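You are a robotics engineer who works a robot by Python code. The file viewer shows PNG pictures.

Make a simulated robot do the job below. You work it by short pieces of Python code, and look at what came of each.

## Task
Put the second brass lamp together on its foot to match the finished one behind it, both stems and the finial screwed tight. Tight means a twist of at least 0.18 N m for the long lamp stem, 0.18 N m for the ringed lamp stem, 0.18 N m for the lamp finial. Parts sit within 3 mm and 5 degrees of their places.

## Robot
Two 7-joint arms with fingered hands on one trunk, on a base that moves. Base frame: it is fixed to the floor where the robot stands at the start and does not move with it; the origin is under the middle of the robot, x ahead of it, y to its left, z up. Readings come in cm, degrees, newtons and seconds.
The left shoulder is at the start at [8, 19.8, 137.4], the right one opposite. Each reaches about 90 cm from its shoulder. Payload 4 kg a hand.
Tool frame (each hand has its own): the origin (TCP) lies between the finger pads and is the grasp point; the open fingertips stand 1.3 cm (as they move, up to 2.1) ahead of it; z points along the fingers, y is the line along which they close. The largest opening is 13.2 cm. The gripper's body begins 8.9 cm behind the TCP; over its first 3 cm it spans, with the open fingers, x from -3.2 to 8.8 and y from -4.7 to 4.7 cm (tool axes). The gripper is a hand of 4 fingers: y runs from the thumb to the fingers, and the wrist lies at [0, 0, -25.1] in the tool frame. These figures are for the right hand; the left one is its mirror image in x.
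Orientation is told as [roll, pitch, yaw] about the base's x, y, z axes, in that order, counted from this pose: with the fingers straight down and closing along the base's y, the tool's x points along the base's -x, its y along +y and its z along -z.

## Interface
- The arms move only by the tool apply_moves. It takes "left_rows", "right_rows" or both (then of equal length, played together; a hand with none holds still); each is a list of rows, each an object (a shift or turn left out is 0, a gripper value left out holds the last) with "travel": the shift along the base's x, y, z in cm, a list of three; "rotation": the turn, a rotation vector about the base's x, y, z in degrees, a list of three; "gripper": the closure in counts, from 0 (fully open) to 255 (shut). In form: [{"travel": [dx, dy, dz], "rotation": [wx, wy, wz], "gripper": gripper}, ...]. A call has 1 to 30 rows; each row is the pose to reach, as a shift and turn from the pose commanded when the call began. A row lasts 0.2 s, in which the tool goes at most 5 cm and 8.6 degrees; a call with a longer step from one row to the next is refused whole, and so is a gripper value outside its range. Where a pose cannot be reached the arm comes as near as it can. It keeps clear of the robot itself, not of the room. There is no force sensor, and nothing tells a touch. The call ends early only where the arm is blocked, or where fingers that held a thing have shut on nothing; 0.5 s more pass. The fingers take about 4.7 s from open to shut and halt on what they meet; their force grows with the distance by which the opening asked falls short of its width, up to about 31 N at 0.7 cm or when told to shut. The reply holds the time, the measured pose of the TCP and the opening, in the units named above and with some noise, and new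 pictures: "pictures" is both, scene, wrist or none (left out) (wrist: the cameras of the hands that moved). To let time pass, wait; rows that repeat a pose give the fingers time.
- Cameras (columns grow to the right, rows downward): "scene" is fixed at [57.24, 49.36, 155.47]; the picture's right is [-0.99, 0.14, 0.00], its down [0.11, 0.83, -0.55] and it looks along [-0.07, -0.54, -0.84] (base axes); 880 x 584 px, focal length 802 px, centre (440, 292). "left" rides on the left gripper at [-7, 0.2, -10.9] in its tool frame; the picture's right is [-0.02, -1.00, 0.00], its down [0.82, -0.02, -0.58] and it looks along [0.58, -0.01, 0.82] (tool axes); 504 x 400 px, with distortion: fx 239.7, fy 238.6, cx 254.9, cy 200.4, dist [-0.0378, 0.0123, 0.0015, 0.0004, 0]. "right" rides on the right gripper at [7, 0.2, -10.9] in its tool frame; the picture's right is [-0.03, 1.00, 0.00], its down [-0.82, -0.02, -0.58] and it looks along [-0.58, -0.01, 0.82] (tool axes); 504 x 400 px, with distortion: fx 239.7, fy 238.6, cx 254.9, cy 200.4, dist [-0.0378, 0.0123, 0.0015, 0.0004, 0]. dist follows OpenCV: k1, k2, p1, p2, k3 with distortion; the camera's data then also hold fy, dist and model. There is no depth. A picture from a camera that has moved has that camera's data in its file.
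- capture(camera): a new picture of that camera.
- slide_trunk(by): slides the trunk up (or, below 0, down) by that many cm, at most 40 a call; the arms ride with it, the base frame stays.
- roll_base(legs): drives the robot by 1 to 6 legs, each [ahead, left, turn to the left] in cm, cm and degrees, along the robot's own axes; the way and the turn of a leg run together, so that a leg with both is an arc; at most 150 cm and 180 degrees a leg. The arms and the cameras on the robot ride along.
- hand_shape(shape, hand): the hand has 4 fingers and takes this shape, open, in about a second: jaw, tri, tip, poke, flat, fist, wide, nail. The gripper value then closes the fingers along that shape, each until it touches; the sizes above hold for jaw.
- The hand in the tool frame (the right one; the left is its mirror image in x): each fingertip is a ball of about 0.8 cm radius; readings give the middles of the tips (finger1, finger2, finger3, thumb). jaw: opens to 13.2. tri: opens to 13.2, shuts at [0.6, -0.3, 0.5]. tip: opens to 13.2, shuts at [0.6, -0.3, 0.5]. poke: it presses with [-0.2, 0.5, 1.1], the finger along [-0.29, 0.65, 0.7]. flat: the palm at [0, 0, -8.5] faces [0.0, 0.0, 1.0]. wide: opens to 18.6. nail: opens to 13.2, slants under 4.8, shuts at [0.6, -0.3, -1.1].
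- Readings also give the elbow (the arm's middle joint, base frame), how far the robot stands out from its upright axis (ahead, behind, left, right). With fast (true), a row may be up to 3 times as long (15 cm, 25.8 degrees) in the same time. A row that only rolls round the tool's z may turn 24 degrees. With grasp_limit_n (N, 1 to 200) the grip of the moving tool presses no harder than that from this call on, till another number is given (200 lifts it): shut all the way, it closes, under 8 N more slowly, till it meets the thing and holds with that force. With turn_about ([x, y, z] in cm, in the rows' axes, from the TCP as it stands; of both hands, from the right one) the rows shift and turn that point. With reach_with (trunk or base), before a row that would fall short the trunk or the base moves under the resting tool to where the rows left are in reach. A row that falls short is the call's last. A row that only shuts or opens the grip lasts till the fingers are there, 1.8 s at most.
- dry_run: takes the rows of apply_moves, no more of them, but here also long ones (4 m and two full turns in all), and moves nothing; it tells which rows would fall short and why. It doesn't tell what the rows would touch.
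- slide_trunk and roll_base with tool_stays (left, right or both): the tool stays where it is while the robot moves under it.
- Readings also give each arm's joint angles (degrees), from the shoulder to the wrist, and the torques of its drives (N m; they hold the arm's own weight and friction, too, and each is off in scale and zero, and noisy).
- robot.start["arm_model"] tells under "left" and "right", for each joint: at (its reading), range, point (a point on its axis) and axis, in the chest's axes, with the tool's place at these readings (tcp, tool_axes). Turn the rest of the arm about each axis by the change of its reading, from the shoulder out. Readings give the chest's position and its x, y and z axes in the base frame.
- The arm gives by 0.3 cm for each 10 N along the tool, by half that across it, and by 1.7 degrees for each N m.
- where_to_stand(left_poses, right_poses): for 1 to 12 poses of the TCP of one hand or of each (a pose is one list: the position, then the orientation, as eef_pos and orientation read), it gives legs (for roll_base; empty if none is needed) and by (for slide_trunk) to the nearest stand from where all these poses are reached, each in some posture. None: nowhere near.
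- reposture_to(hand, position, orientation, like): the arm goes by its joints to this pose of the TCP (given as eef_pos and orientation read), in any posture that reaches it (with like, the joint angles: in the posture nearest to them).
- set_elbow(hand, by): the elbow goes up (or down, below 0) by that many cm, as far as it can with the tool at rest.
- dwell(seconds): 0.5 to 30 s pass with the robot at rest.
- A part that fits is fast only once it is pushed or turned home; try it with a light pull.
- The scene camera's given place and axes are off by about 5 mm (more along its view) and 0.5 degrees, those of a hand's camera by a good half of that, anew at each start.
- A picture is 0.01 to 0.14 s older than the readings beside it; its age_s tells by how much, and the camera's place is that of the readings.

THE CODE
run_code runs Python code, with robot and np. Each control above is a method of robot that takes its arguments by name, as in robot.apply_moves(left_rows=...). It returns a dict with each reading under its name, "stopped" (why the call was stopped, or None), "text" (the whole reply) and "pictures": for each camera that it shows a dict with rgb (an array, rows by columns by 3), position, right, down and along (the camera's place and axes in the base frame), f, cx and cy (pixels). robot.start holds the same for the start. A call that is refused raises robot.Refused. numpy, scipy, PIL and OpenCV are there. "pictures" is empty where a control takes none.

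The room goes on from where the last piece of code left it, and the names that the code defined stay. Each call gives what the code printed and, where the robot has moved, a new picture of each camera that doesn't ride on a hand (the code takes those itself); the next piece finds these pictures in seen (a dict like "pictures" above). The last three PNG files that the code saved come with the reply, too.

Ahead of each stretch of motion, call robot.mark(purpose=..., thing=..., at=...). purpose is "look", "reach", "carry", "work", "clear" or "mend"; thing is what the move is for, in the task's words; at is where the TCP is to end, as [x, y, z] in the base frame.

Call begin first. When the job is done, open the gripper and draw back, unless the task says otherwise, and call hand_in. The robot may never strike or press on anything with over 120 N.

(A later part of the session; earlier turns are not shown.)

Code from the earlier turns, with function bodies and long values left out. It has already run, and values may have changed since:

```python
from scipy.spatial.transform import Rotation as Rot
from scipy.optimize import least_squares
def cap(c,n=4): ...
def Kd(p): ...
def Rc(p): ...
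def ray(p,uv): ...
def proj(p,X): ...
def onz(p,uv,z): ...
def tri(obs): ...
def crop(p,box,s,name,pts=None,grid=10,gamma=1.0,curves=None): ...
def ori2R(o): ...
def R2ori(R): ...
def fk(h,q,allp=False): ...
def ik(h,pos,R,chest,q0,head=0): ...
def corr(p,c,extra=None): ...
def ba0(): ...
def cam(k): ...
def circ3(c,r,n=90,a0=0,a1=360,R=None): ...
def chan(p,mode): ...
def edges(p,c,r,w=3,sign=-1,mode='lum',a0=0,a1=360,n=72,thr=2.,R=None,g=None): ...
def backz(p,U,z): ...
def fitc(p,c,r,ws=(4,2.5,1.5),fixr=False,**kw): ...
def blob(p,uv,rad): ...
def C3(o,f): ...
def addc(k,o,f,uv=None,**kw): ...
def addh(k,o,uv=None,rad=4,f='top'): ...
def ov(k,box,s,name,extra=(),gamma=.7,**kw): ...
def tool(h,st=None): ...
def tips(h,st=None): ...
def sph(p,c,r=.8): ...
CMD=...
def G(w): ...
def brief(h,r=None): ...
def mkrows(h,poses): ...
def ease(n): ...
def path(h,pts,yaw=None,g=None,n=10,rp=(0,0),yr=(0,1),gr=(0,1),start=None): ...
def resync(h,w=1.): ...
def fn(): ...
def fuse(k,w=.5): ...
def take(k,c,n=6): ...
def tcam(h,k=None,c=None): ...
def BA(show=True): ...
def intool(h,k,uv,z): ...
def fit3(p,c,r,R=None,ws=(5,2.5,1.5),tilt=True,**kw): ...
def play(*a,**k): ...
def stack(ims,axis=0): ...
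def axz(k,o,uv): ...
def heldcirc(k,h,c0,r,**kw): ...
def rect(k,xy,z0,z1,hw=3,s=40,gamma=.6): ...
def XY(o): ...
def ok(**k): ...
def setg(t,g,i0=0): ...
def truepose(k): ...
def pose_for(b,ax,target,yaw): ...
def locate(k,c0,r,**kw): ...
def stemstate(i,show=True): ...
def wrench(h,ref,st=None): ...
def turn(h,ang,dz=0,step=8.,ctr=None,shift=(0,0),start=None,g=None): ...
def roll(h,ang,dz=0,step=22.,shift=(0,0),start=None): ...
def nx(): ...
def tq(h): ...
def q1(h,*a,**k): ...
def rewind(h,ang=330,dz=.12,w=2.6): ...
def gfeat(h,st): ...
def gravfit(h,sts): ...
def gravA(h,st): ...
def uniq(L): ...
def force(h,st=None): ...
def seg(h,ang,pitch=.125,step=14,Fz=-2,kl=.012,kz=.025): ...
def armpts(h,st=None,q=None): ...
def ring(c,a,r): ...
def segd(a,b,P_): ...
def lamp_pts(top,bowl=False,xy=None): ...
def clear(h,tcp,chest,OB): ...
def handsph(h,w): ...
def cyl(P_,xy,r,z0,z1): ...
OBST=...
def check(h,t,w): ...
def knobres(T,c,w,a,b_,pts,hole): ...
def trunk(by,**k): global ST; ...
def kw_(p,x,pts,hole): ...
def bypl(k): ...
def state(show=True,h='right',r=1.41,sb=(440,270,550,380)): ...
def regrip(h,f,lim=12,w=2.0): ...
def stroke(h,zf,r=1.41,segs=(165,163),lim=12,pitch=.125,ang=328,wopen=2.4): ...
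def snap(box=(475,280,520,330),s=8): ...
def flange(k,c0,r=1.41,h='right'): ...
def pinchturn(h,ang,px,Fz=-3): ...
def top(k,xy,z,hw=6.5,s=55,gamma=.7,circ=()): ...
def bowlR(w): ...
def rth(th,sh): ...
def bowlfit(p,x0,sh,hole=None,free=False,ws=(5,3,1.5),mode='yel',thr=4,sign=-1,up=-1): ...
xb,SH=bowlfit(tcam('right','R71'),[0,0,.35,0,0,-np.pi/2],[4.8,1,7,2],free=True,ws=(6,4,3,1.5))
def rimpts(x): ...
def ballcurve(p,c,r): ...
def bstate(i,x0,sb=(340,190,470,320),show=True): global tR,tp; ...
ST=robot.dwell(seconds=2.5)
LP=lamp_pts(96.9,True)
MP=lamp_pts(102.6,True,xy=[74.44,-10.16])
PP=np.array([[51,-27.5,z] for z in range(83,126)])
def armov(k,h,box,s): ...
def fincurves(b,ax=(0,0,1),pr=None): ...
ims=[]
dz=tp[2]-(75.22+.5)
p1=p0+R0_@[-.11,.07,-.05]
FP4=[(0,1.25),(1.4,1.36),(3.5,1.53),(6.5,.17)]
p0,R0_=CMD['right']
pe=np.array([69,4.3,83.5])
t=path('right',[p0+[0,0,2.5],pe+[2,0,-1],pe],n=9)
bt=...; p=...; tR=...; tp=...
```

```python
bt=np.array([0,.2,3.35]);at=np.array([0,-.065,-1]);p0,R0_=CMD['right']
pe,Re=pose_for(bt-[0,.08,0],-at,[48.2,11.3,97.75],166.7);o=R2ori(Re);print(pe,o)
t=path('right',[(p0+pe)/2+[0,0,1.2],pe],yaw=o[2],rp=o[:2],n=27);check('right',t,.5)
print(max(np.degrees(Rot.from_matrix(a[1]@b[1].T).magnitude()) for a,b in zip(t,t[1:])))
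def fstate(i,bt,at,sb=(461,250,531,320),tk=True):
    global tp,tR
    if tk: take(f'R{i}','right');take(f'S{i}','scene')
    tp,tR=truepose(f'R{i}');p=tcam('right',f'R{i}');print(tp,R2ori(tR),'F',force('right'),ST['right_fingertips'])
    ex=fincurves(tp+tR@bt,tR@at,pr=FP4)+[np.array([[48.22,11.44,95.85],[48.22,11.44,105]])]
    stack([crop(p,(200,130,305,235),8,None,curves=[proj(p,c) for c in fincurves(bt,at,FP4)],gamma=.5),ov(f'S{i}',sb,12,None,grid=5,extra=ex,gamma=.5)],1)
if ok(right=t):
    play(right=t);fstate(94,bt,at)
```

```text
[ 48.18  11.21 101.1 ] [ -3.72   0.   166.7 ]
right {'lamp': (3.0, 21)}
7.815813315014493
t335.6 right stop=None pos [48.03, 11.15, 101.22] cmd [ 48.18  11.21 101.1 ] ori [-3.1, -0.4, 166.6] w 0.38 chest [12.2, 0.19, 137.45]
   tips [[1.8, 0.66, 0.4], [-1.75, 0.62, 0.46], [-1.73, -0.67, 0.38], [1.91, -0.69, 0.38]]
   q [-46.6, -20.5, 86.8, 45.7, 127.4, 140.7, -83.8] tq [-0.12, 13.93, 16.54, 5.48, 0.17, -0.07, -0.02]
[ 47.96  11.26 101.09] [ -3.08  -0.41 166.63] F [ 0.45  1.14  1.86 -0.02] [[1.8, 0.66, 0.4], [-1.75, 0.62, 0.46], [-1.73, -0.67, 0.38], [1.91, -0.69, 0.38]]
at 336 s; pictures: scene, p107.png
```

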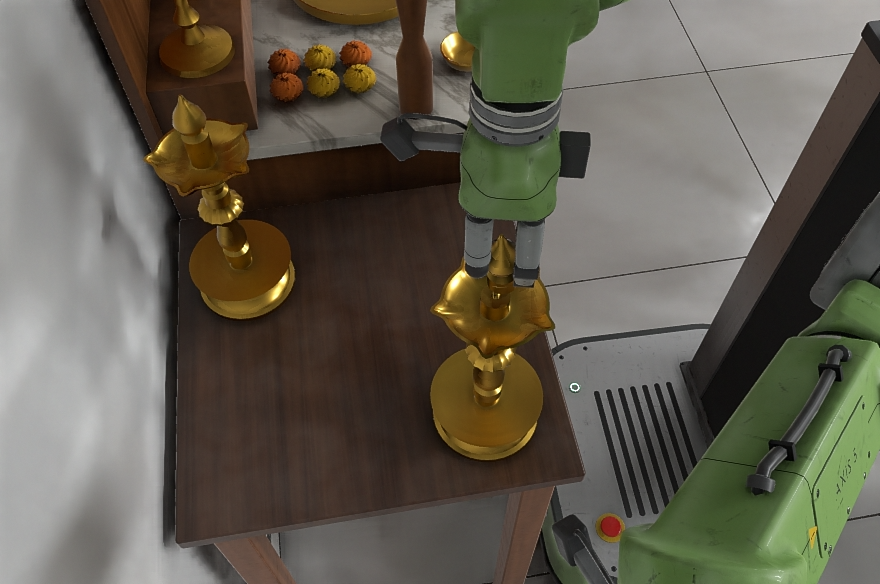

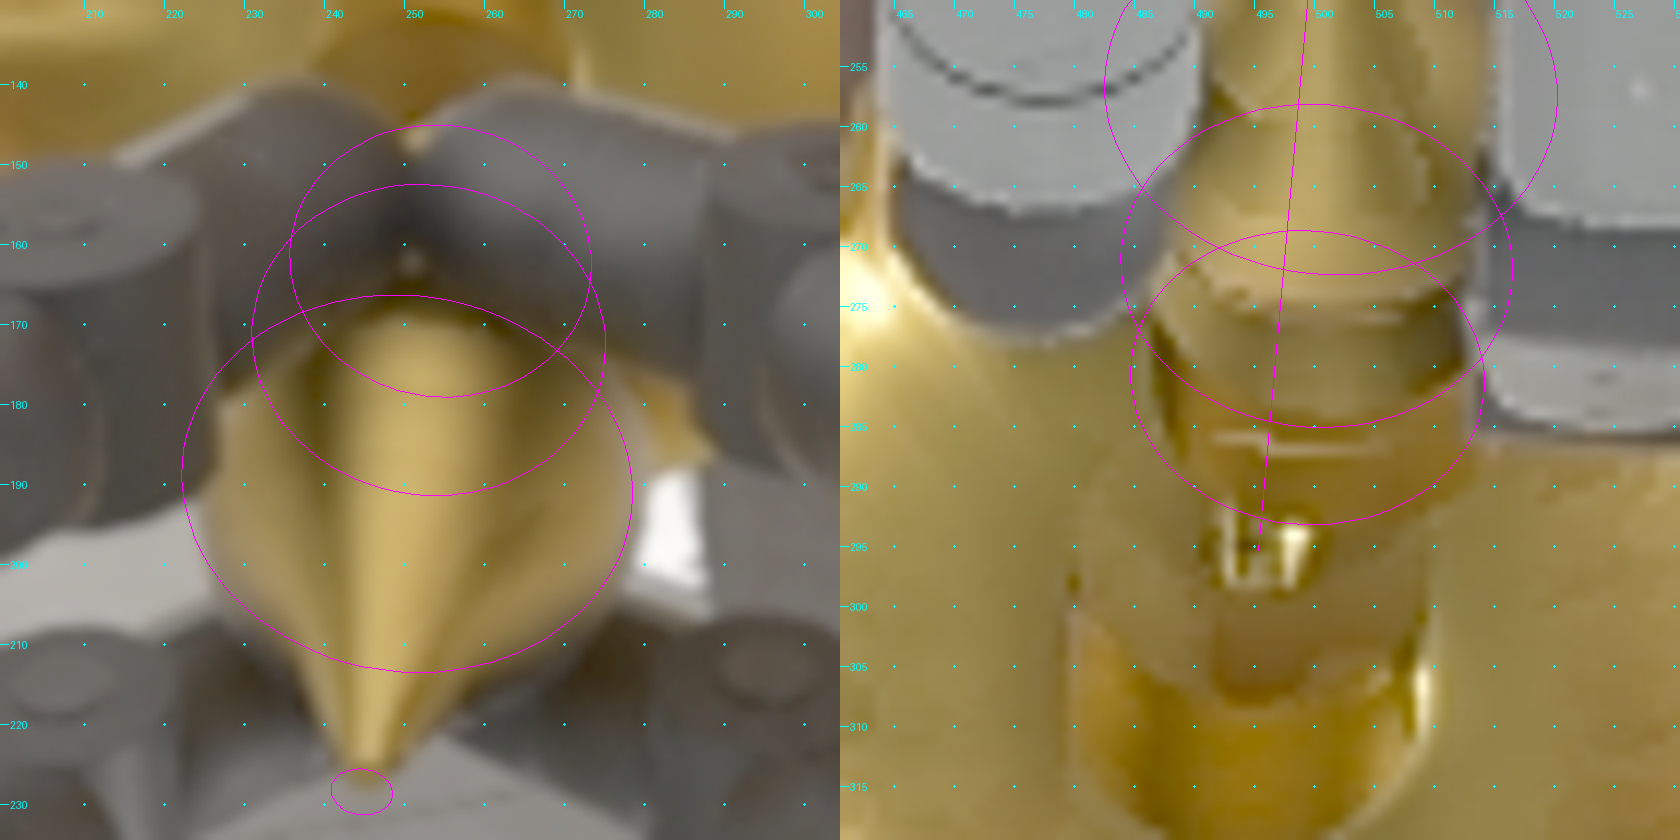

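```python
def studtool(k):
    tp,tR=truepose(k);c_=tR.T@(np.array([48.22,11.42,94.85])-tp);Rw=tR.T@np.diag([1,-1,-1.])@Rot.from_euler('z',-studtool.sp,degrees=True).as_matrix();w=np.cross([0,0,1],Rw[:,2]);d_=Rot.from_rotvec(w).as_matrix().T@Rw[:,0]
    x,_=bowlfit(tcam('right',k),[*c_,w[0],w[1],np.arctan2(d_[1],d_[0])],SH,ws=(6,4,2.5,1.5));R=bowlR(x[3:]);d=tR@R[:,0]
    print('  pred',c_,100*Rw[:,2],'tcp by bowl',np.array([48.22,11.42,94.85])-tR@x[:3],'reading',tp,'spout',round(np.degrees(np.arctan2(d[1],d[0])),1));return x
studtool.sp=1.
xs=studtool('R94');print(bypl('R94'))
p=tcam('right','R94')
stack([crop(p,(140,30,370,260),4,None,curves=[proj(p,rimpts(xs)),proj(p,circ3(xs[:3]-.98*bowlR(xs[3:])[:,2],1.3,R=bowlR(xs[3:])))],grid=0,gamma=.7),ov('S94',(465,228,535,320),10,None,grid=5,gamma=.8)],1)
stack([ov('S93',(210,182,280,274),10,None,grid=5,gamma=.7),ov('S92',(262,295,312,387),10,None,grid=5,gamma=.7),ov('R93',(218,150,288,242),10,None,grid=5,gamma=.6)],1)
```

```text
rim [0.12 0.09 6.14] axis [12.7 13.6 98.3] spout -14.8 n 81 hole pred [251.25 151.81] seen [250.62 160.19]
  pred [0.26 0.12 6.25] [ 0.72  5.37 99.85] tcp by bowl [ 48.09  11.21 100.99] reading [ 47.96  11.26 101.09] spout 1.6
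tcp by plate [ 48.05  11.29 101.17] 88 by reading [ 47.96  11.26 101.09] [ -3.08  -0.41 166.63] cmd [ 48.18  11.21 101.1 ] [ -3.72   0.   166.7 ]
[ 48.05  11.29 101.17]
at 336 s; pictures: p108.png, p109.png
```

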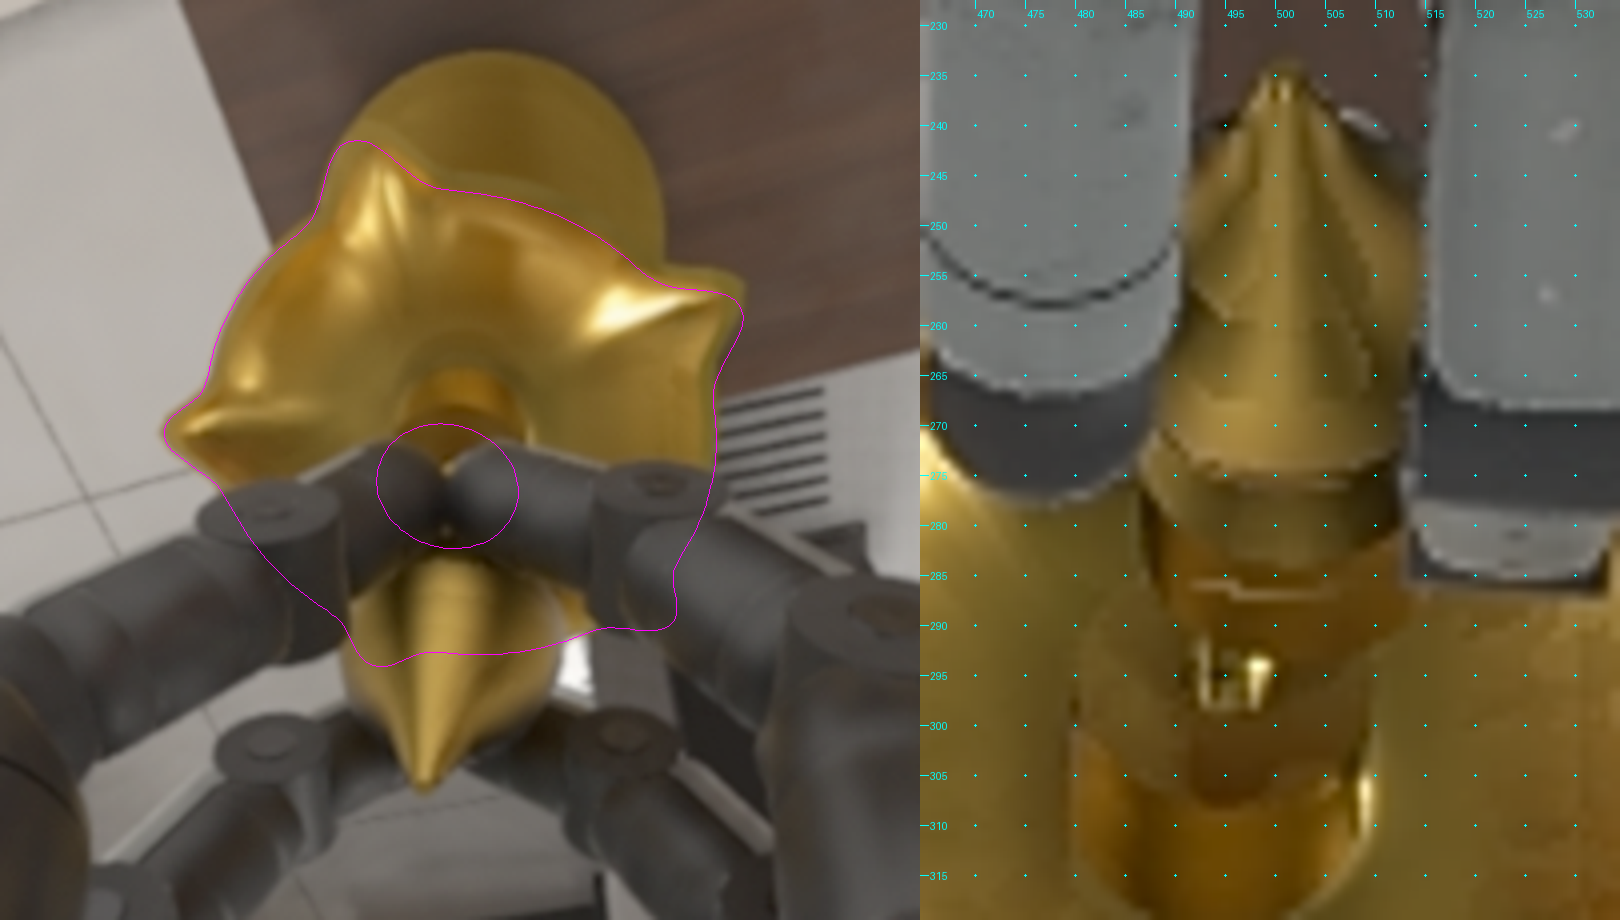

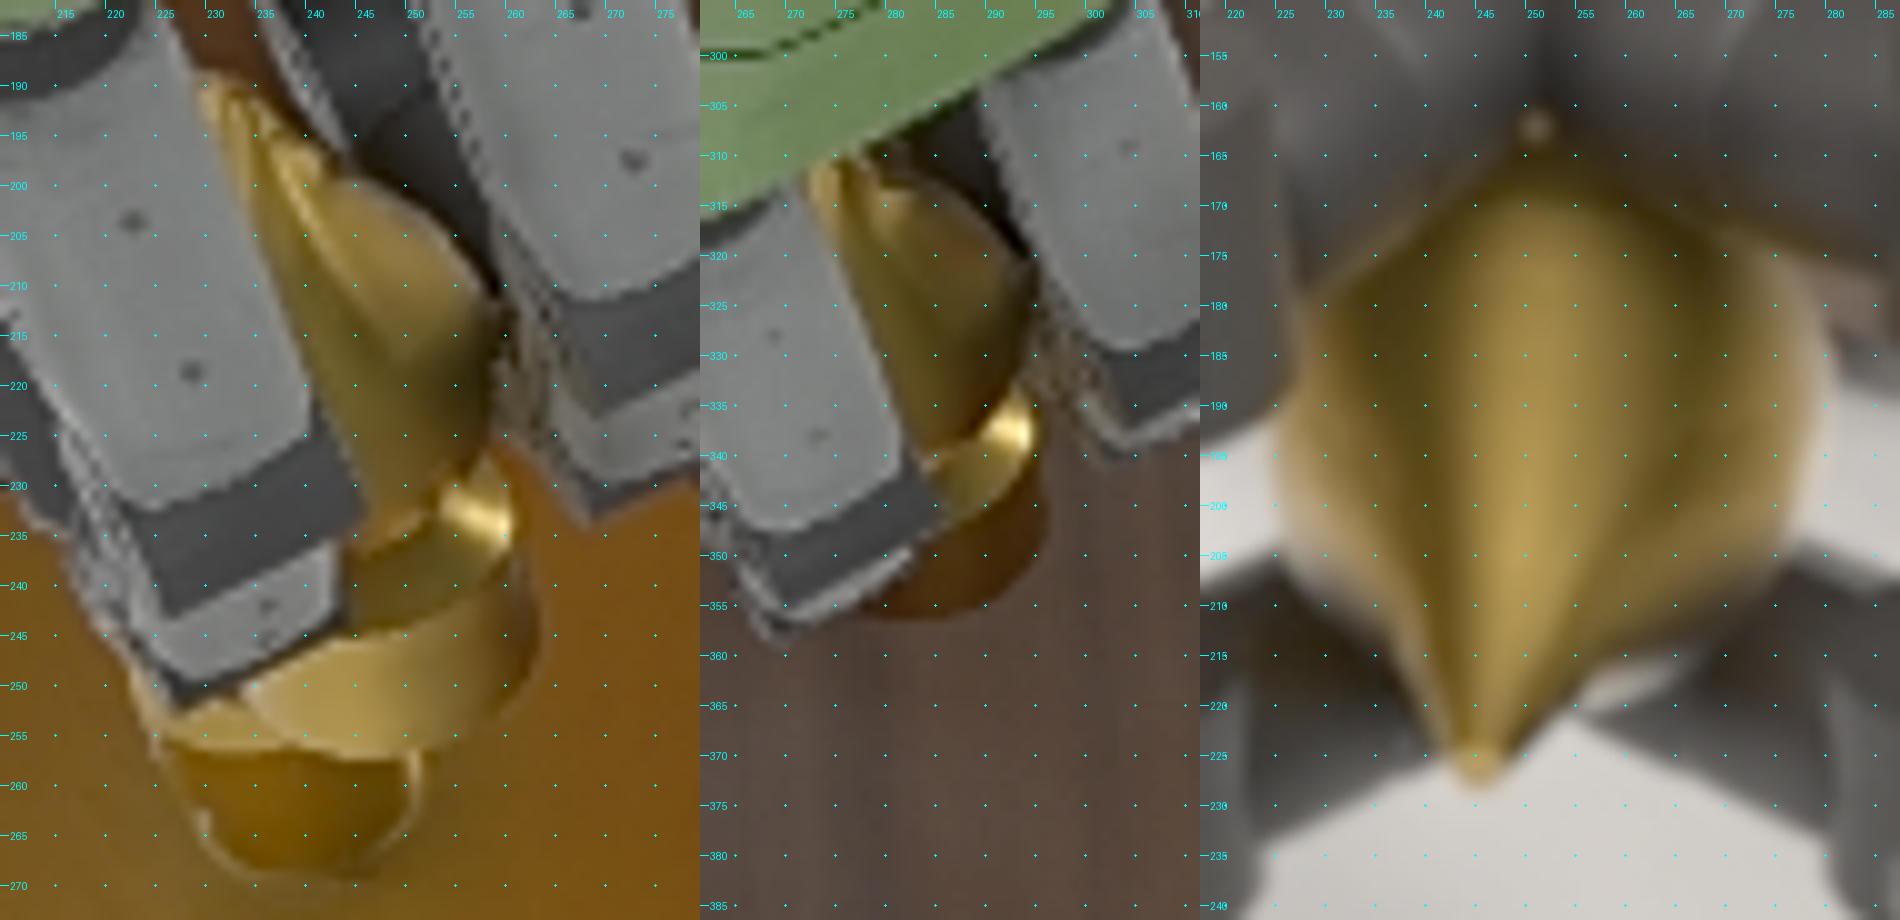

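```python
def cdist(p,c,U):
    C=proj(p,c);m=C.mean(0);o=[]
    for u in np.array(U,float):
        i=np.linalg.norm(C[:-1]-u,axis=1).argmin();t_=C[i+1]-C[i-1 if i else -2];n=np.array([t_[1],-t_[0]])/np.linalg.norm(t_);n*=np.sign(n@(C[i]-m));o.append(n@(u-C[i]))
    return np.array(o)
def sdist(p,c,r,U):
    o=[]
    for u in U:
        a,v=ray(p,u);o.append((np.linalg.norm(np.cross(c-a,v))-r)/np.linalg.norm(c-a)*p['f'])
    return np.array(o)
DAT={'94':dict(tip=(500.6,235.8),bot=[(487.5,285.5),(490,290),(502,293.7),(507,292.3),(511,289.8),(514,286)],top=[(489,279),(494,283),(501,284.3),(507,283),(511,280)]),
'93':dict(tip=(232,190.3),bot=[(234,251),(238,255),(246,257.3),(253,256.5),(259,252.8),(263,246),(263.5,241)],top=[(245,245),(252,243.3),(258,239),(261,233)]),
'92':dict(bot=[(279,355.5),(284,356.5),(290,355),(294.5,350.5),(296.2,345)],top=[(287,347),(292,343.5),(295,337.5)])}
TP={k:truepose('R'+k) for k in('89','90','92','93','94')};TP['94']=(np.array([48.03,11.27,101.11]),TP['94'][1])
def fres(p,b,a,d,m):
    r=[]
    if 'tip' in d:r+=list(proj(p,b+a*m[0])[0]-d['tip'])
    if 'bot' in d:r+=list(.7*cdist(p,fincurves(b,a,[(0,m[1])])[0],d['bot']))
    if 'top' in d:r+=list(.7*cdist(p,fincurves(b,a,[(m[2],m[3])])[0],d['top']))
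    if 'bulb' in d:r+=list(.7*sdist(p,b+a*m[4],m[5],d['bulb']))
    return r
pt=tcam('right','R94');CS={k:cam('S'+k) for k in('88','92','93','94')}
s88=lambda L:[(205+(u-1200)/16-.5,348+v/16-.5) for u,v in L];r90=lambda L:[(200+u/9-.5,130+v/9-.5) for u,v in L]
def f(x):
    b=x[:3];a=np.r_[x[3:5],-1];a/=np.linalg.norm(a);m=x[5:11];r=fres(pt,b,a,dict(tip=(245.3,225.8),bulb=[(224.6,195),(225.2,203),(228.5,210),(280.2,192),(279.3,200),(277.6,204)]),m)
    for i,k in enumerate(DAT):
        t_,R=TP[k];o=x[11+3*i:14+3*i];r+=fres(CS[k],t_+o+R@b,R@a,DAT[k],m)+list(o/.1*.35)
    r+=fres(CS['88'],np.r_[x[20:22],71.9],np.array([0,0,1.]),dict(tip=s88([(1412,108)])[0],bot=s88([(1490,685),(1590,725),(1700,705),(1785,620),(1805,540)]),top=s88([(1440,595),(1560,637),(1680,600),(1765,490)])),m)
    r+=fres(pt,x[22:25],TP['90'][1].T@[0,0,1.],dict(tip=r90([(494,843)])[0],top=r90([(305,325),(375,228),(490,189),(610,225),(680,320)]),bot=r90([(490,117)]),bulb=r90([(250,500),(275,635),(746,490),(715,630),(490,286)])),m)+[(x[24]-3.84)/.1*.35]
    return np.array(r)
s=least_squares(f,np.r_[0,.2,3.35,0,-.06,6.5,1.25,1.4,1.36,3.5,1.53,np.zeros(9),76.35,3.74,-.08,.19,3.84]);x=s.x
sd=np.sqrt(np.diag(np.linalg.inv(s.jac.T@s.jac)))*.35
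print('b',x[:3],sd[:3],'tilt%',100*x[3:5],100*sd[3:5],'model',x[5:11],'offs',x[11:20],x[20:],'rms',s.fun.std())
bt=x[:3].copy();at=np.r_[x[3:5],-1];at/=np.linalg.norm(at);FM=x[5:11].copy();FP4=[(0,FM[1]),(FM[2],FM[3]),(FM[4],FM[5]),(FM[0],.17)]
t_,R=TP['94'];print('base world by hand',t_+R@bt,'by scene',t_+x[11:14]+R@bt,'axis%',100*R@at)
```

```text
b [-0.17  0.42  3.39] [0.05 0.02 0.07] tilt% [ 4.95 -9.56] [0.41 0.44] model [6.59 1.28 1.54 1.34 3.69 1.52] offs [ 0.    0.06 -0.08 -0.01 -0.02  0.06  0.05 -0.13  0.08] [76.37  3.71 -0.01  0.18  3.84] rms 0.2675222384683861
base world by hand [47.79 11.08 97.7 ] by scene [47.79 11.15 97.62] axis% [ 6.45  2.74 99.75]
at 336 s; pictures: none, as the robot has not moved
```

```python
def fmove(bw,aw,target,n=5):
    p0,R0_=CMD['right'];c=p0+R0_@bt;w=np.cross(aw,[0,0,1.]);t=[]
    for s in ease(n):
        Q=Rot.from_rotvec(w*s).as_matrix();t.append((c+(np.array(target)-bw)*s+Q@(p0-c),Q@R0_,None))
    return t
t=fmove(np.array([47.79,11.14,97.65]),R@at,[48.22,11.43,97.2]);print(t[-1][0],R2ori(t[-1][1]))
if ok(right=t):
    q1('right',right=t);print(ST['right_joint angles']);take('R95','right');take('S95','scene');tp,tR=truepose('R95');x_=bypl('R95');print(tp+tR@bt,x_+tR@bt,100*tR@at,force('right'))
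    ex=fincurves([48.22,11.44,(tp+tR@bt)[2]],pr=FP4)
    stack([crop(tcam('right','R95'),(218,140,288,232),8,None,curves=[proj(pt,c) for c in fincurves(bt,at,FP4)],gamma=.5),ov('S95',(462,228,532,320),8,None,grid=5,gamma=.8,extra=ex),ov('S95',(462,228,532,320),8,None,grid=5,gamma=.8)],1)
```

```text
[ 48.39  11.4  100.66] [ -6.09   3.23 166.63]

   336.9 yaw 166.6 q7 -80.0 tq [-0.05, 12.77, 16.19, 5.36, -0.07, -0.15, 0.02] w 0.38 [0.66, 0.62, -0.67, -0.69]
[-47.8, -23.8, 84.8, 52.2, 128.9, 135.7, -80.0]
tcp by plate [48.17 11.4  99.49] 65 by reading [ 48.15  11.46 100.69] [ -5.53   3.25 166.63] cmd [ 48.39  11.4  100.66] [ -6.09   3.23 166.63]
[48.15 11.37 97.28] [48.17 11.3  96.07] [ -0.75   0.06 100.  ] [0.47 0.12 1.84 0.02]
at 337 s; pictures: scene, p110.png
```

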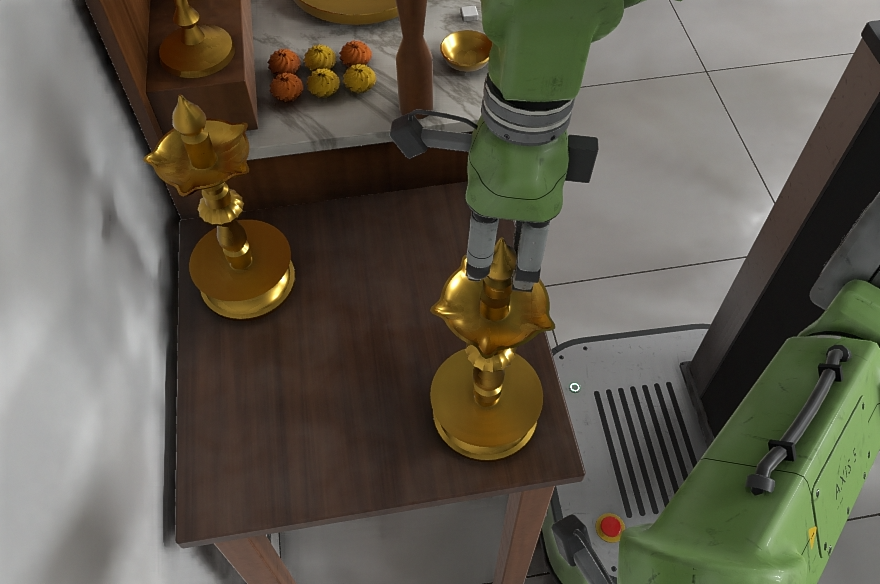

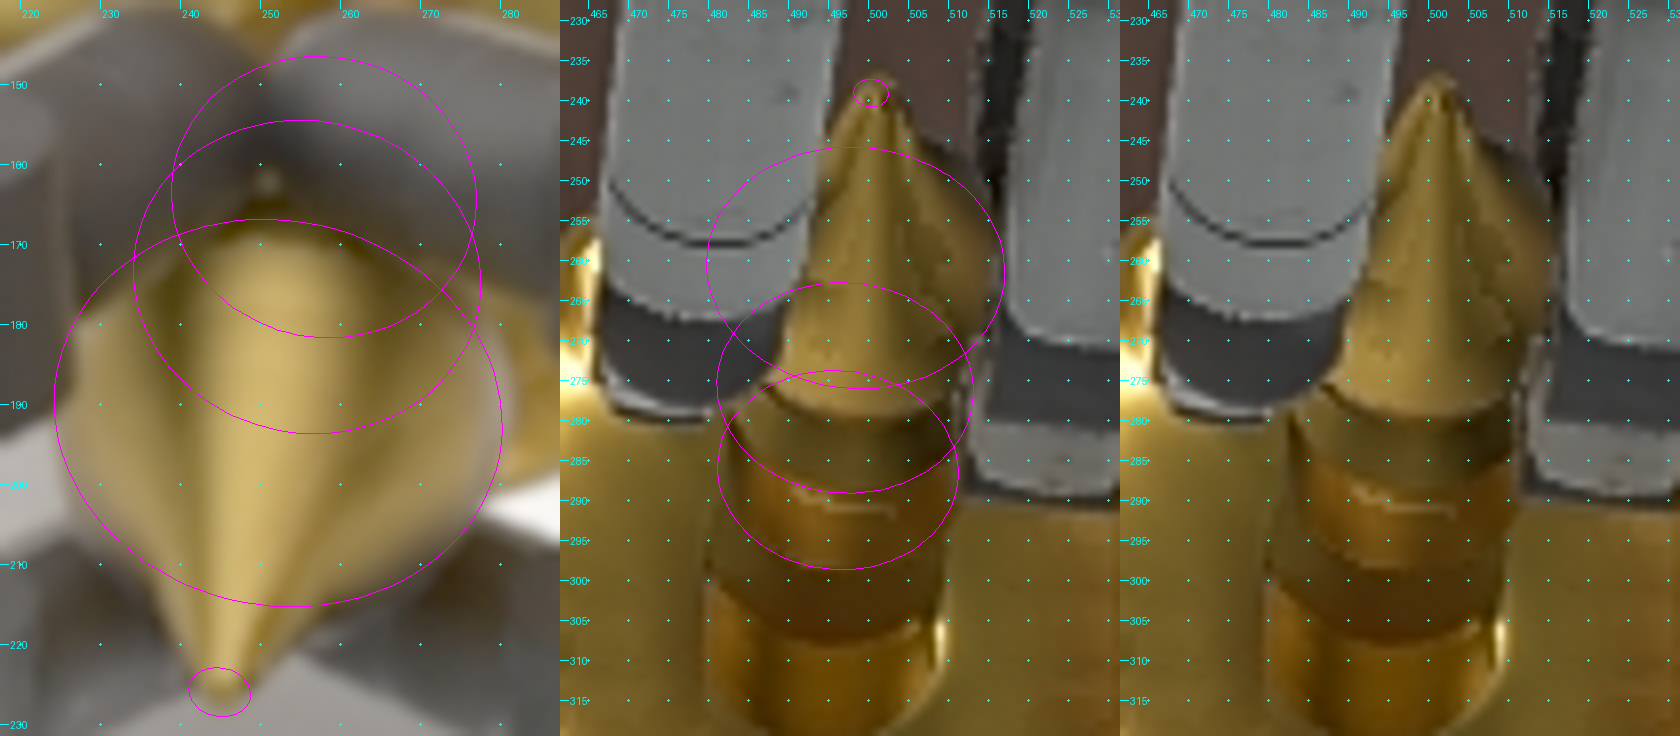

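```python
def fs(i,show=True):
    global tp,tR
    take(f'R{i}','right');take(f'S{i}','scene');tp,tR=truepose(f'R{i}');print('base',tp+tR@bt,100*tR@at,'F',force('right'),ST['right_fingertips'])
    ex=fincurves([48.22,11.44,(tp+tR@bt)[2]],pr=FP4)
    if show: stack([crop(tcam('right',f'R{i}'),(218,140,288,232),8,None,curves=[proj(pt,c) for c in fincurves(bt,at,FP4)],gamma=.5),ov(f'S{i}',(462,228,532,320),8,None,grid=5,gamma=.8,extra=ex),ov(f'S{i}',(462,228,532,320),8,None,grid=5,gamma=.8)],1)
p0,R0_=CMD['right'];t=[(p0+np.array([.04,0,0])*min(1,2*s)+[0,0,-.8*s],R0_,None) for s in ease(5)]
q1('right',right=t);fs(96)
```

```text
338.3 yaw 166.6 q7 -79.0 tq [0.03, 13.3, 16.06, 5.61, 0.14, -0.14, 0.0] w 0.32 [0.66, 0.62, -0.67, -0.69]
base [48.29 11.47 96.49] [ -0.86   0.1  100.  ] F [0.47 1.17 1.88 0.  ] [[1.8, 0.66, 0.4], [-1.75, 0.62, 0.46], [-1.73, -0.67, 0.38], [1.91, -0.69, 0.38]]
at 338 s; pictures: scene, p111.png
```

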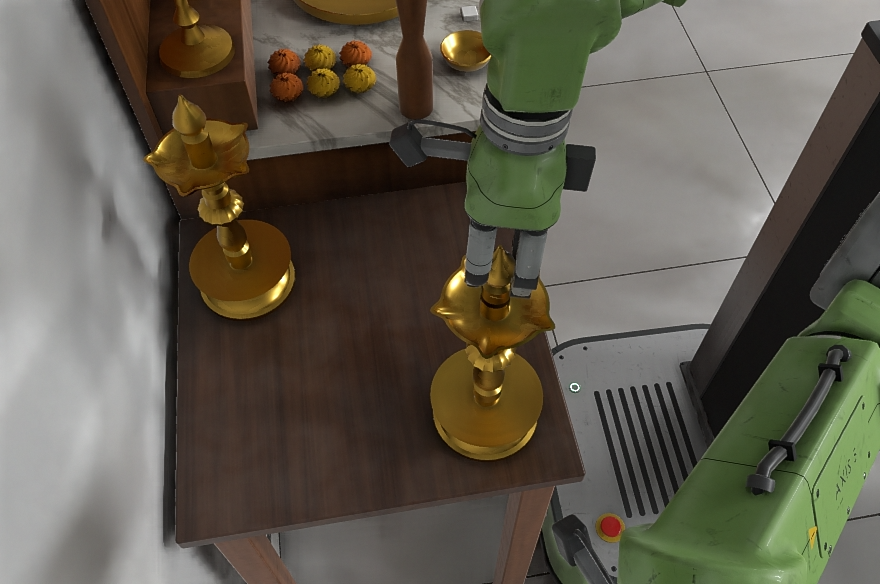

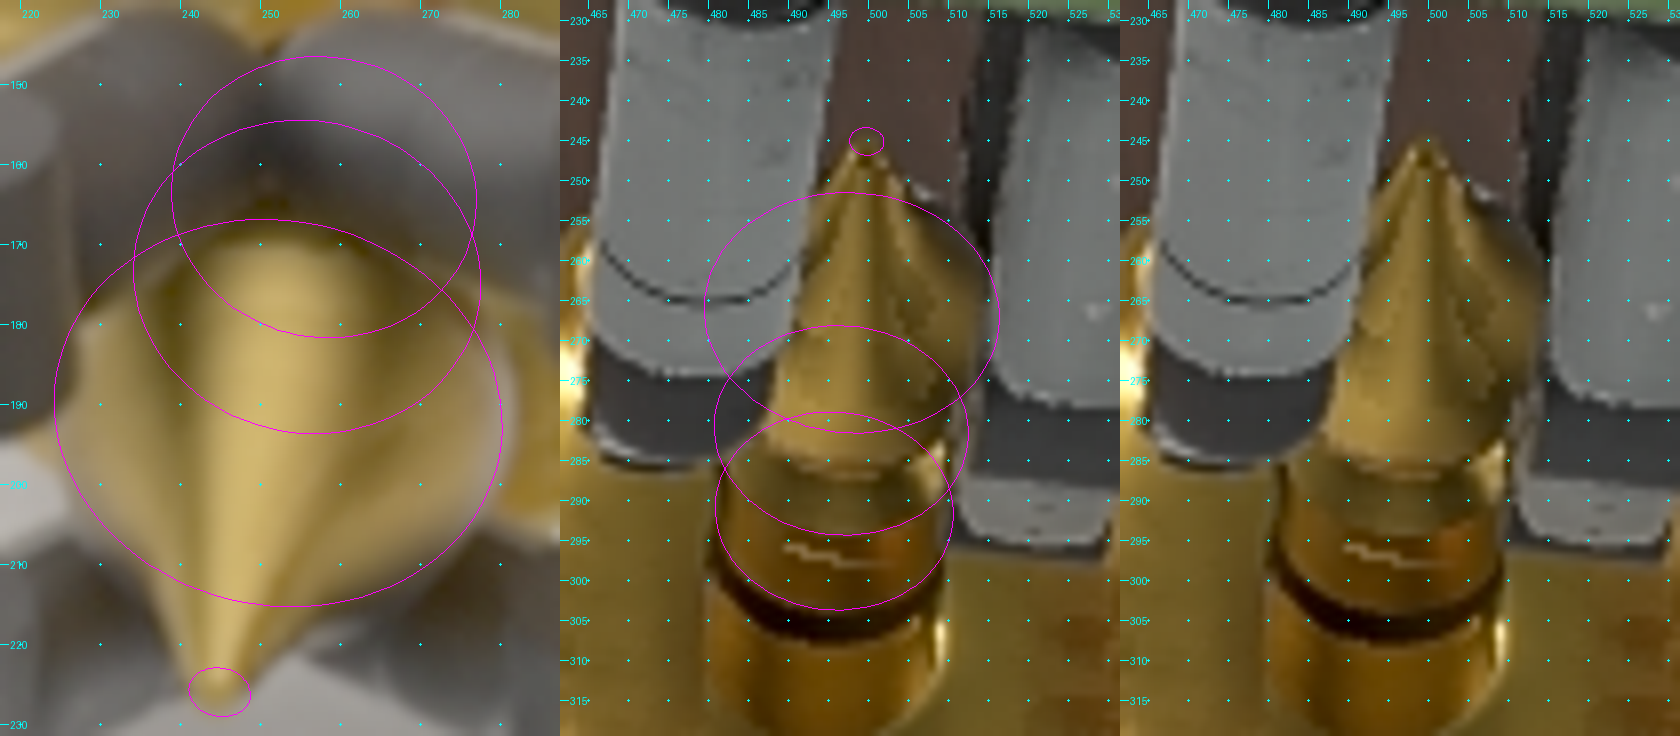

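```python
p0,R0_=CMD['right'];ctr=(p0+R0_@(bt-[.04,.06,0]))[:2];print(ctr)
t=turn('right',-90,dz=-.17,step=8,ctr=ctr,shift=(-.1,-.1))
robot.mark(purpose='work',thing='lamp finial',at=[float(a) for a in t[-1][0]])
q1('right',right=t);fs(97)
```

```text
[48.41 11.41]

   341.3 yaw 77.0 q7 -1.8 tq [-0.86, 14.52, 16.57, 5.32, -0.01, 0.13, -0.02] w 0.35 [0.66, 0.62, -0.67, -0.69]
base [48.14 11.35 96.16] [  0.18   0.83 100.  ] F [-1.55 -0.7   3.72 -0.03] [[1.8, 0.66, 0.4], [-1.75, 0.62, 0.46], [-1.73, -0.67, 0.38], [1.91, -0.69, 0.38]]
at 341 s; pictures: scene, p112.png
```

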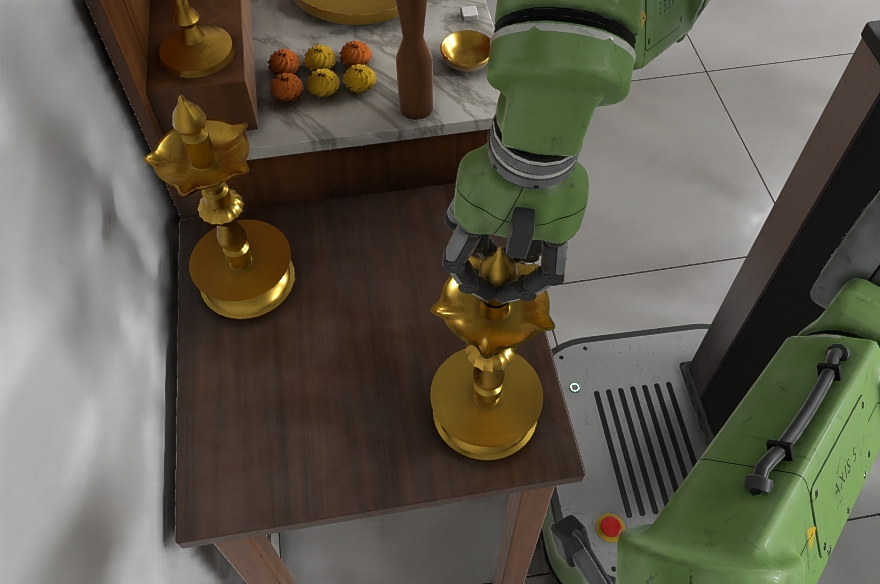

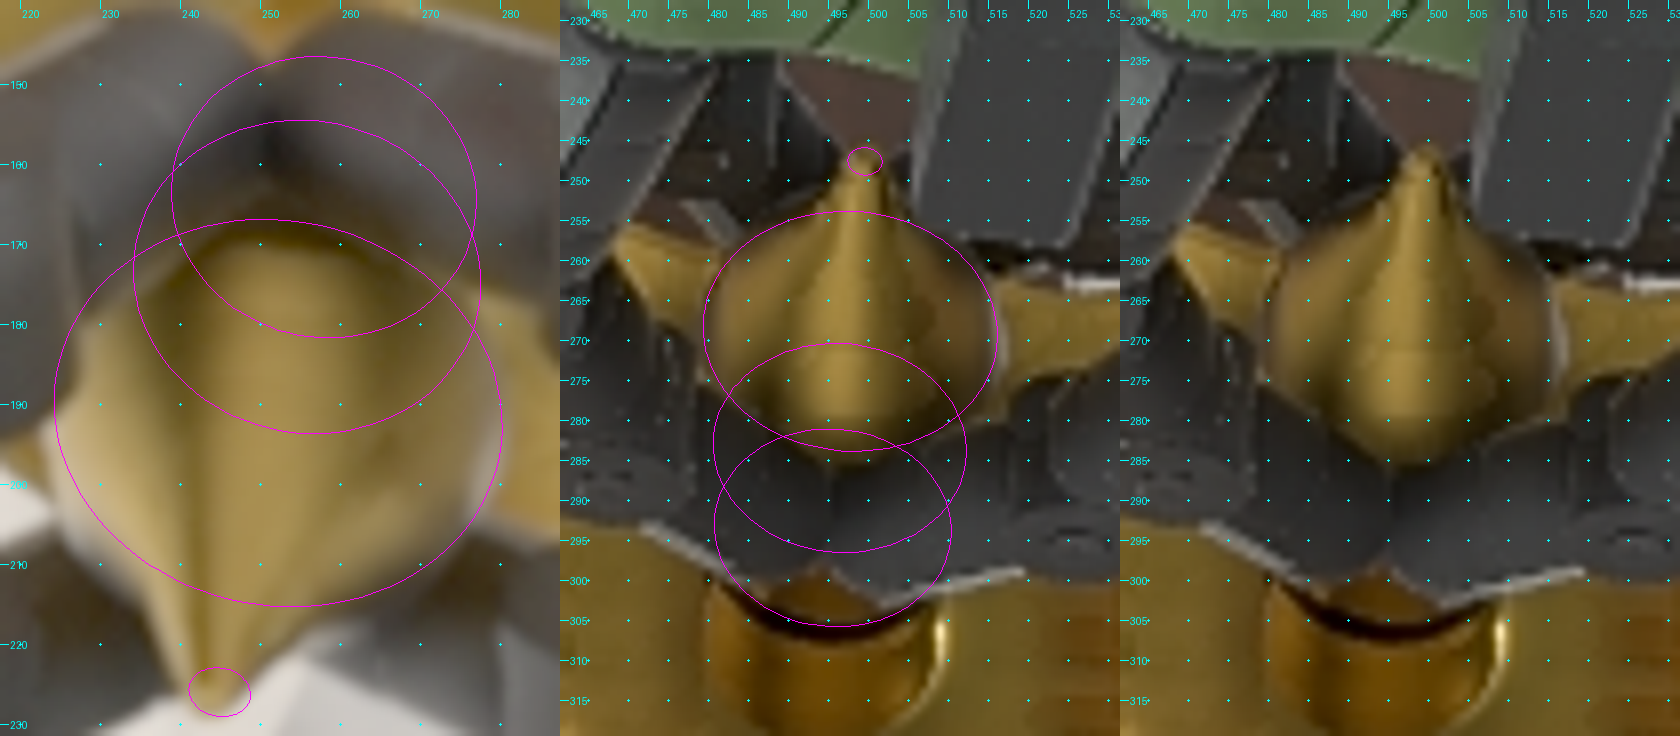

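```python
p0,R0_=CMD['right'];ctr=(p0+R0_@(bt-[.04,.06,0]))[:2];print(ctr)
t=turn('right',-152,dz=-.04,step=8.3,ctr=ctr,shift=(-.03,.03))
q1('right',right=t);fs(98);print(CMD['right'][0],tp,ST['right_joint angles'])
```

```text
[48.31 11.31]

   345.6 yaw -75.1 q7 137.2 tq [-0.8, 17.28, 16.28, 5.26, 1.13, 0.73, 0.05] w 0.29 [0.66, 0.62, -0.51, -0.69]
base [48.23 11.42 96.07] [ 1.1  -0.03 99.99] F [0.52 6.94 0.52 0.05] [[1.8, 0.66, 0.4], [-1.75, 0.62, 0.46], [-1.8, -0.51, 0.42], [1.91, -0.69, 0.38]]
[48.28 11.35 99.65] [48.17 11.39 99.49] [-44.5, -6.2, 62.6, 58.4, 111.2, 164.8, 137.2]
at 346 s; pictures: scene, p113.png
```

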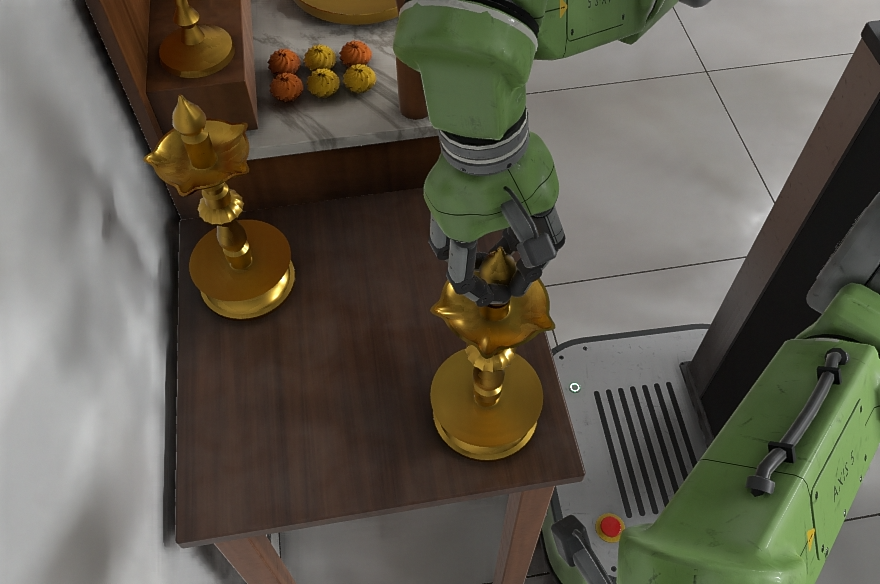

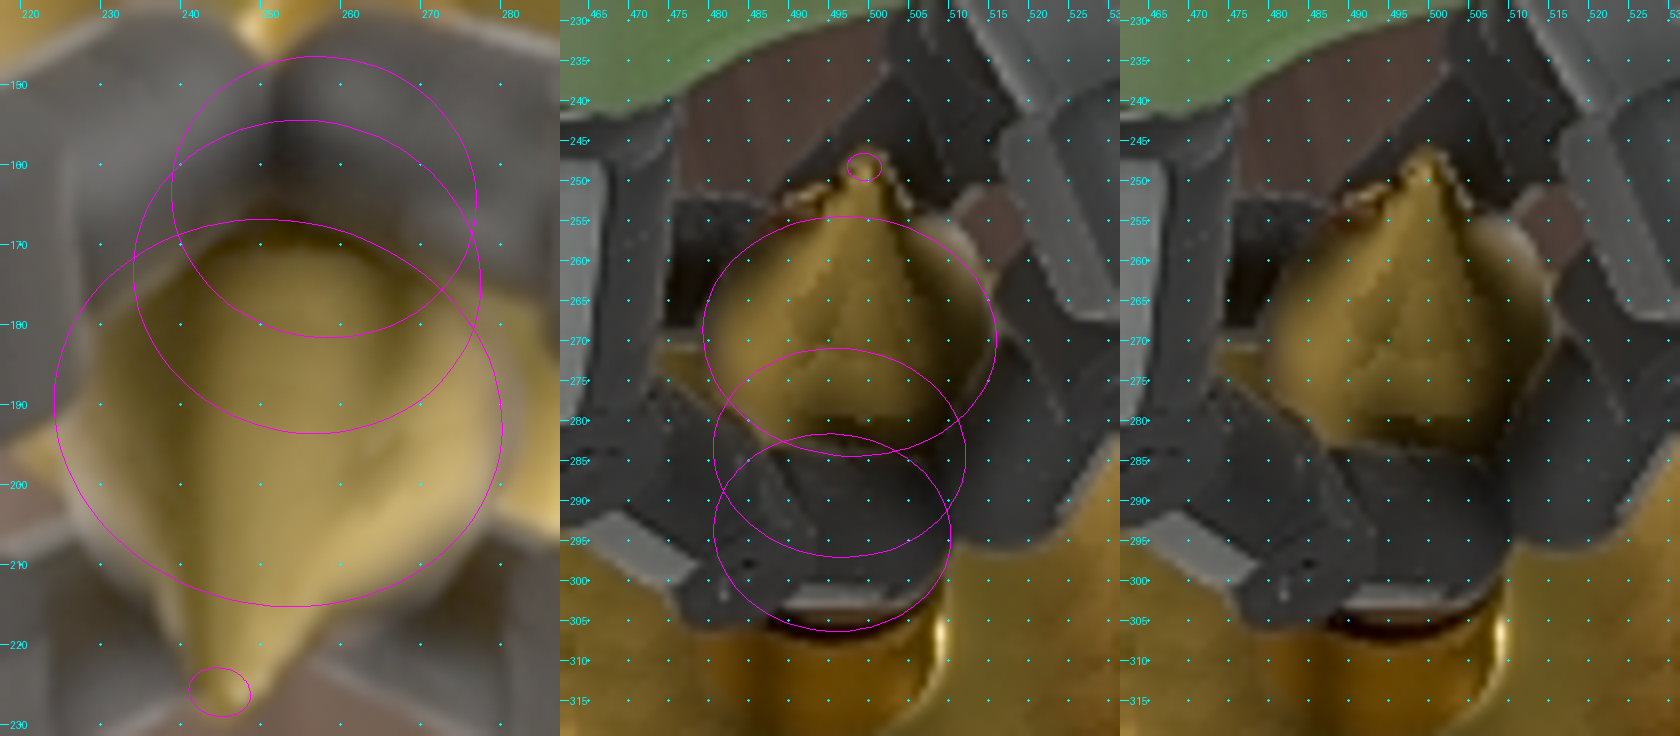

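```python
p0,R0_=CMD['right'];p1=np.array([48.3,11.36,100.3])
t=[(p0,R0_,G(2.6))]+path('right',[p1],yaw=-63,n=3)
t+=roll('right',288,0,start=t[-1][:2])
q1('right',right=t);print(ST['right_joint angles'])
def fo(i,zb):
    global tp,tR
    take(f'R{i}','right');take(f'S{i}','scene');tp,tR=truepose(f'R{i}');b=np.array([.07,.11,tp[2]-zb]);a=fitc(cam(f'S{i}'),C3('foot','rim'),5.81,fixr=True,a0=10,a1=150,ws=(2,1.2))
    print('tcp',tp,'cmd',CMD['right'][0],R2ori(tR),'base z in tool',round(b[2],2),'F',force('right'),ST['right_fingertips'],'foot',a[0][:2])
    stack([crop(tcam('right',f'R{i}'),(218,138,288,230),8,None,curves=[proj(pt,c) for c in fincurves(b,(0,0,-1),FP4)],gamma=.6,grid=5),ov(f'S{i}',(462,228,532,320),8,None,grid=5,gamma=.8,extra=fincurves([48.22,11.44,zb],pr=FP4)),ov(f'S{i}',(425,198,565,382),4,None,grid=0,gamma=.8)],1)
fo(99,96.15)
```

```text
350.4 yaw -134.9 q7 -138.4 tq [-0.04, 13.93, 15.28, 4.72, 0.07, 0.04, -0.03] w 2.71 [2.04, 2.07, -2.06, -2.04]
[-48.0, -18.3, 91.1, 33.7, 128.6, 136.0, -138.4]
tcp [ 48.01  11.34 100.27] cmd [ 48.3   11.36 100.3 ] [   0.31   -0.43 -134.91] base z in tool 4.12 F [-0.05  0.11 -0.12 -0.03] [[1.89, 2.04, 0.53], [-1.8, 2.07, 0.5], [-1.78, -2.06, 0.49], [1.92, -2.04, 0.46]] foot [48.24 11.38]
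at 350 s; pictures: scene, p114.png
```

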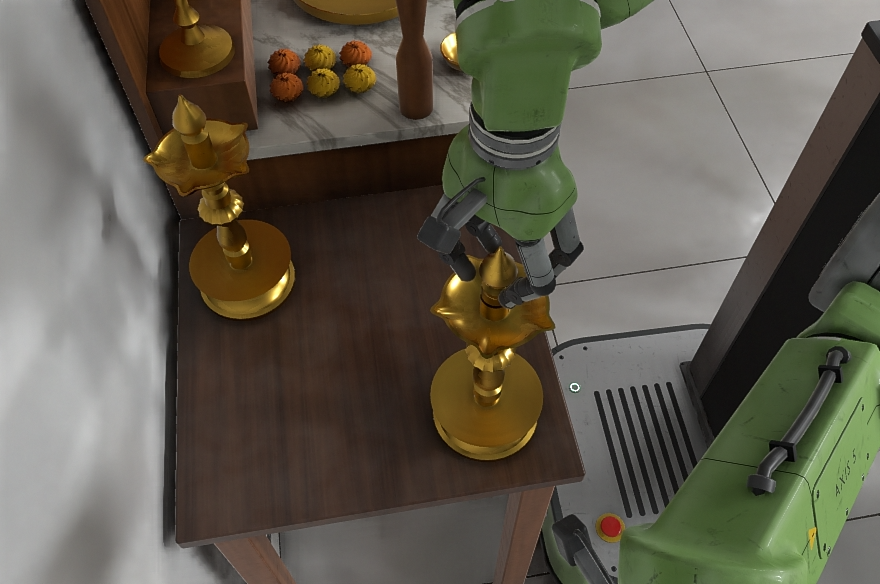

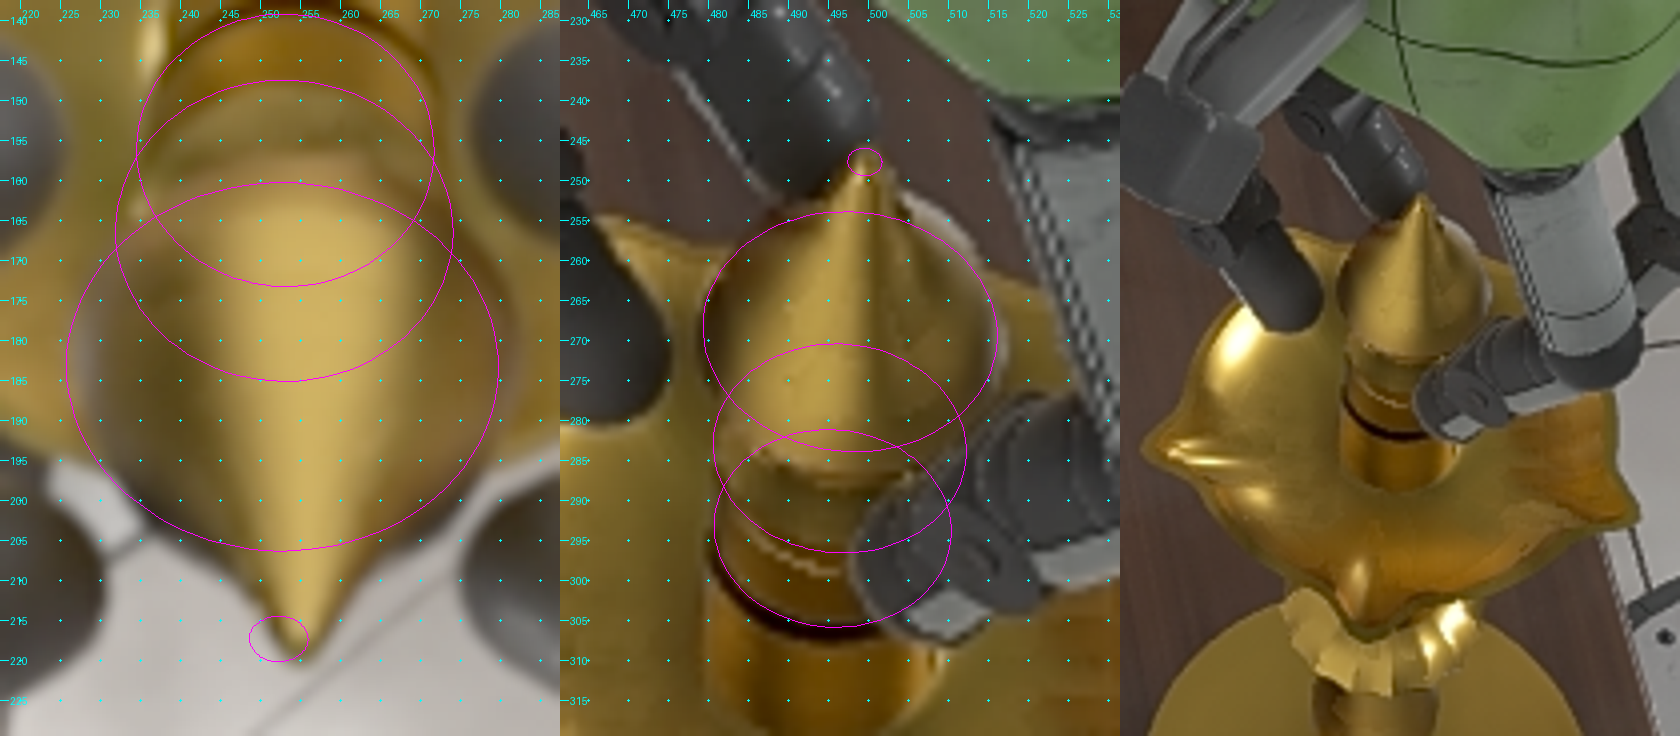

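```python
def gap(k):
    g=cam(k)['rgb'].astype(float)[...,0];v=g[298:313,492:496].mean(1);print(k,'column',v.round().astype(int))
for k in('S96','S97','S98','S99'):gap(k)
regrip('right',np.array([.04,.09]),12)
print(ST['right_fingertips'])
for a in(148,150):
    if seg('right',-a,.1,step=16,kz=.012)>.11:break
fo(100,96.1);gap('S100')
```

```text
S96 column [62 62 64 64 64 65 43 16 15 18 53 85 85 83 82]
S97 column [46 56 53 56 58 57 58 44 12 16 56 85 86 84 83]
S98 column [34 33 30 62 72 97 45 41 16 16 52 80 81 80 80]
S99 column [87 92 61 60 60 59 59 56 16 15 55 84 84 83 84]

   352.8 yaw -135.1 q7 -138.4 tq [-0.16, 11.55, 14.18, 4.28, 0.39, 0.03, -0.04] w 0.23 [0.82, 0.59, -0.61, -0.41]
   gripped [-0.07  1.68 -3.64 -0.04]
[[1.88, 0.82, 0.26], [-1.77, 0.59, 0.38], [-1.76, -0.61, 0.3], [2.03, -0.41, 0.41]]

   t355.3 yaw 77.3 (cmd 77.0) q7 -2.3 F [-1.06 -2.31 -3.64  0.03] t7 0.03 tips [0.82, 0.46, -0.61, -0.41]

   t357.9 yaw -73.0 (cmd -73.0) q7 135.0 F [-0.17 -1.07 -4.69  0.05] t7 0.04 tips [0.82, 0.46, -0.61, -0.41]
tcp [ 48.34  11.4  100.4 ] cmd [ 48.41  11.33 100.26] [  0.3   -0.18 -72.94] base z in tool 4.3 F [-0.17 -1.07 -4.69  0.05] [[1.88, 0.82, 0.26], [-1.79, 0.46, 0.39], [-1.76, -0.61, 0.3], [2.03, -0.41, 0.41]] foot [48.24 11.38]
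S100 column [59 63 66 67 67 68 68 70 41 21 58 86 86 85 83]
at 358 s; pictures: scene, p115.png
```

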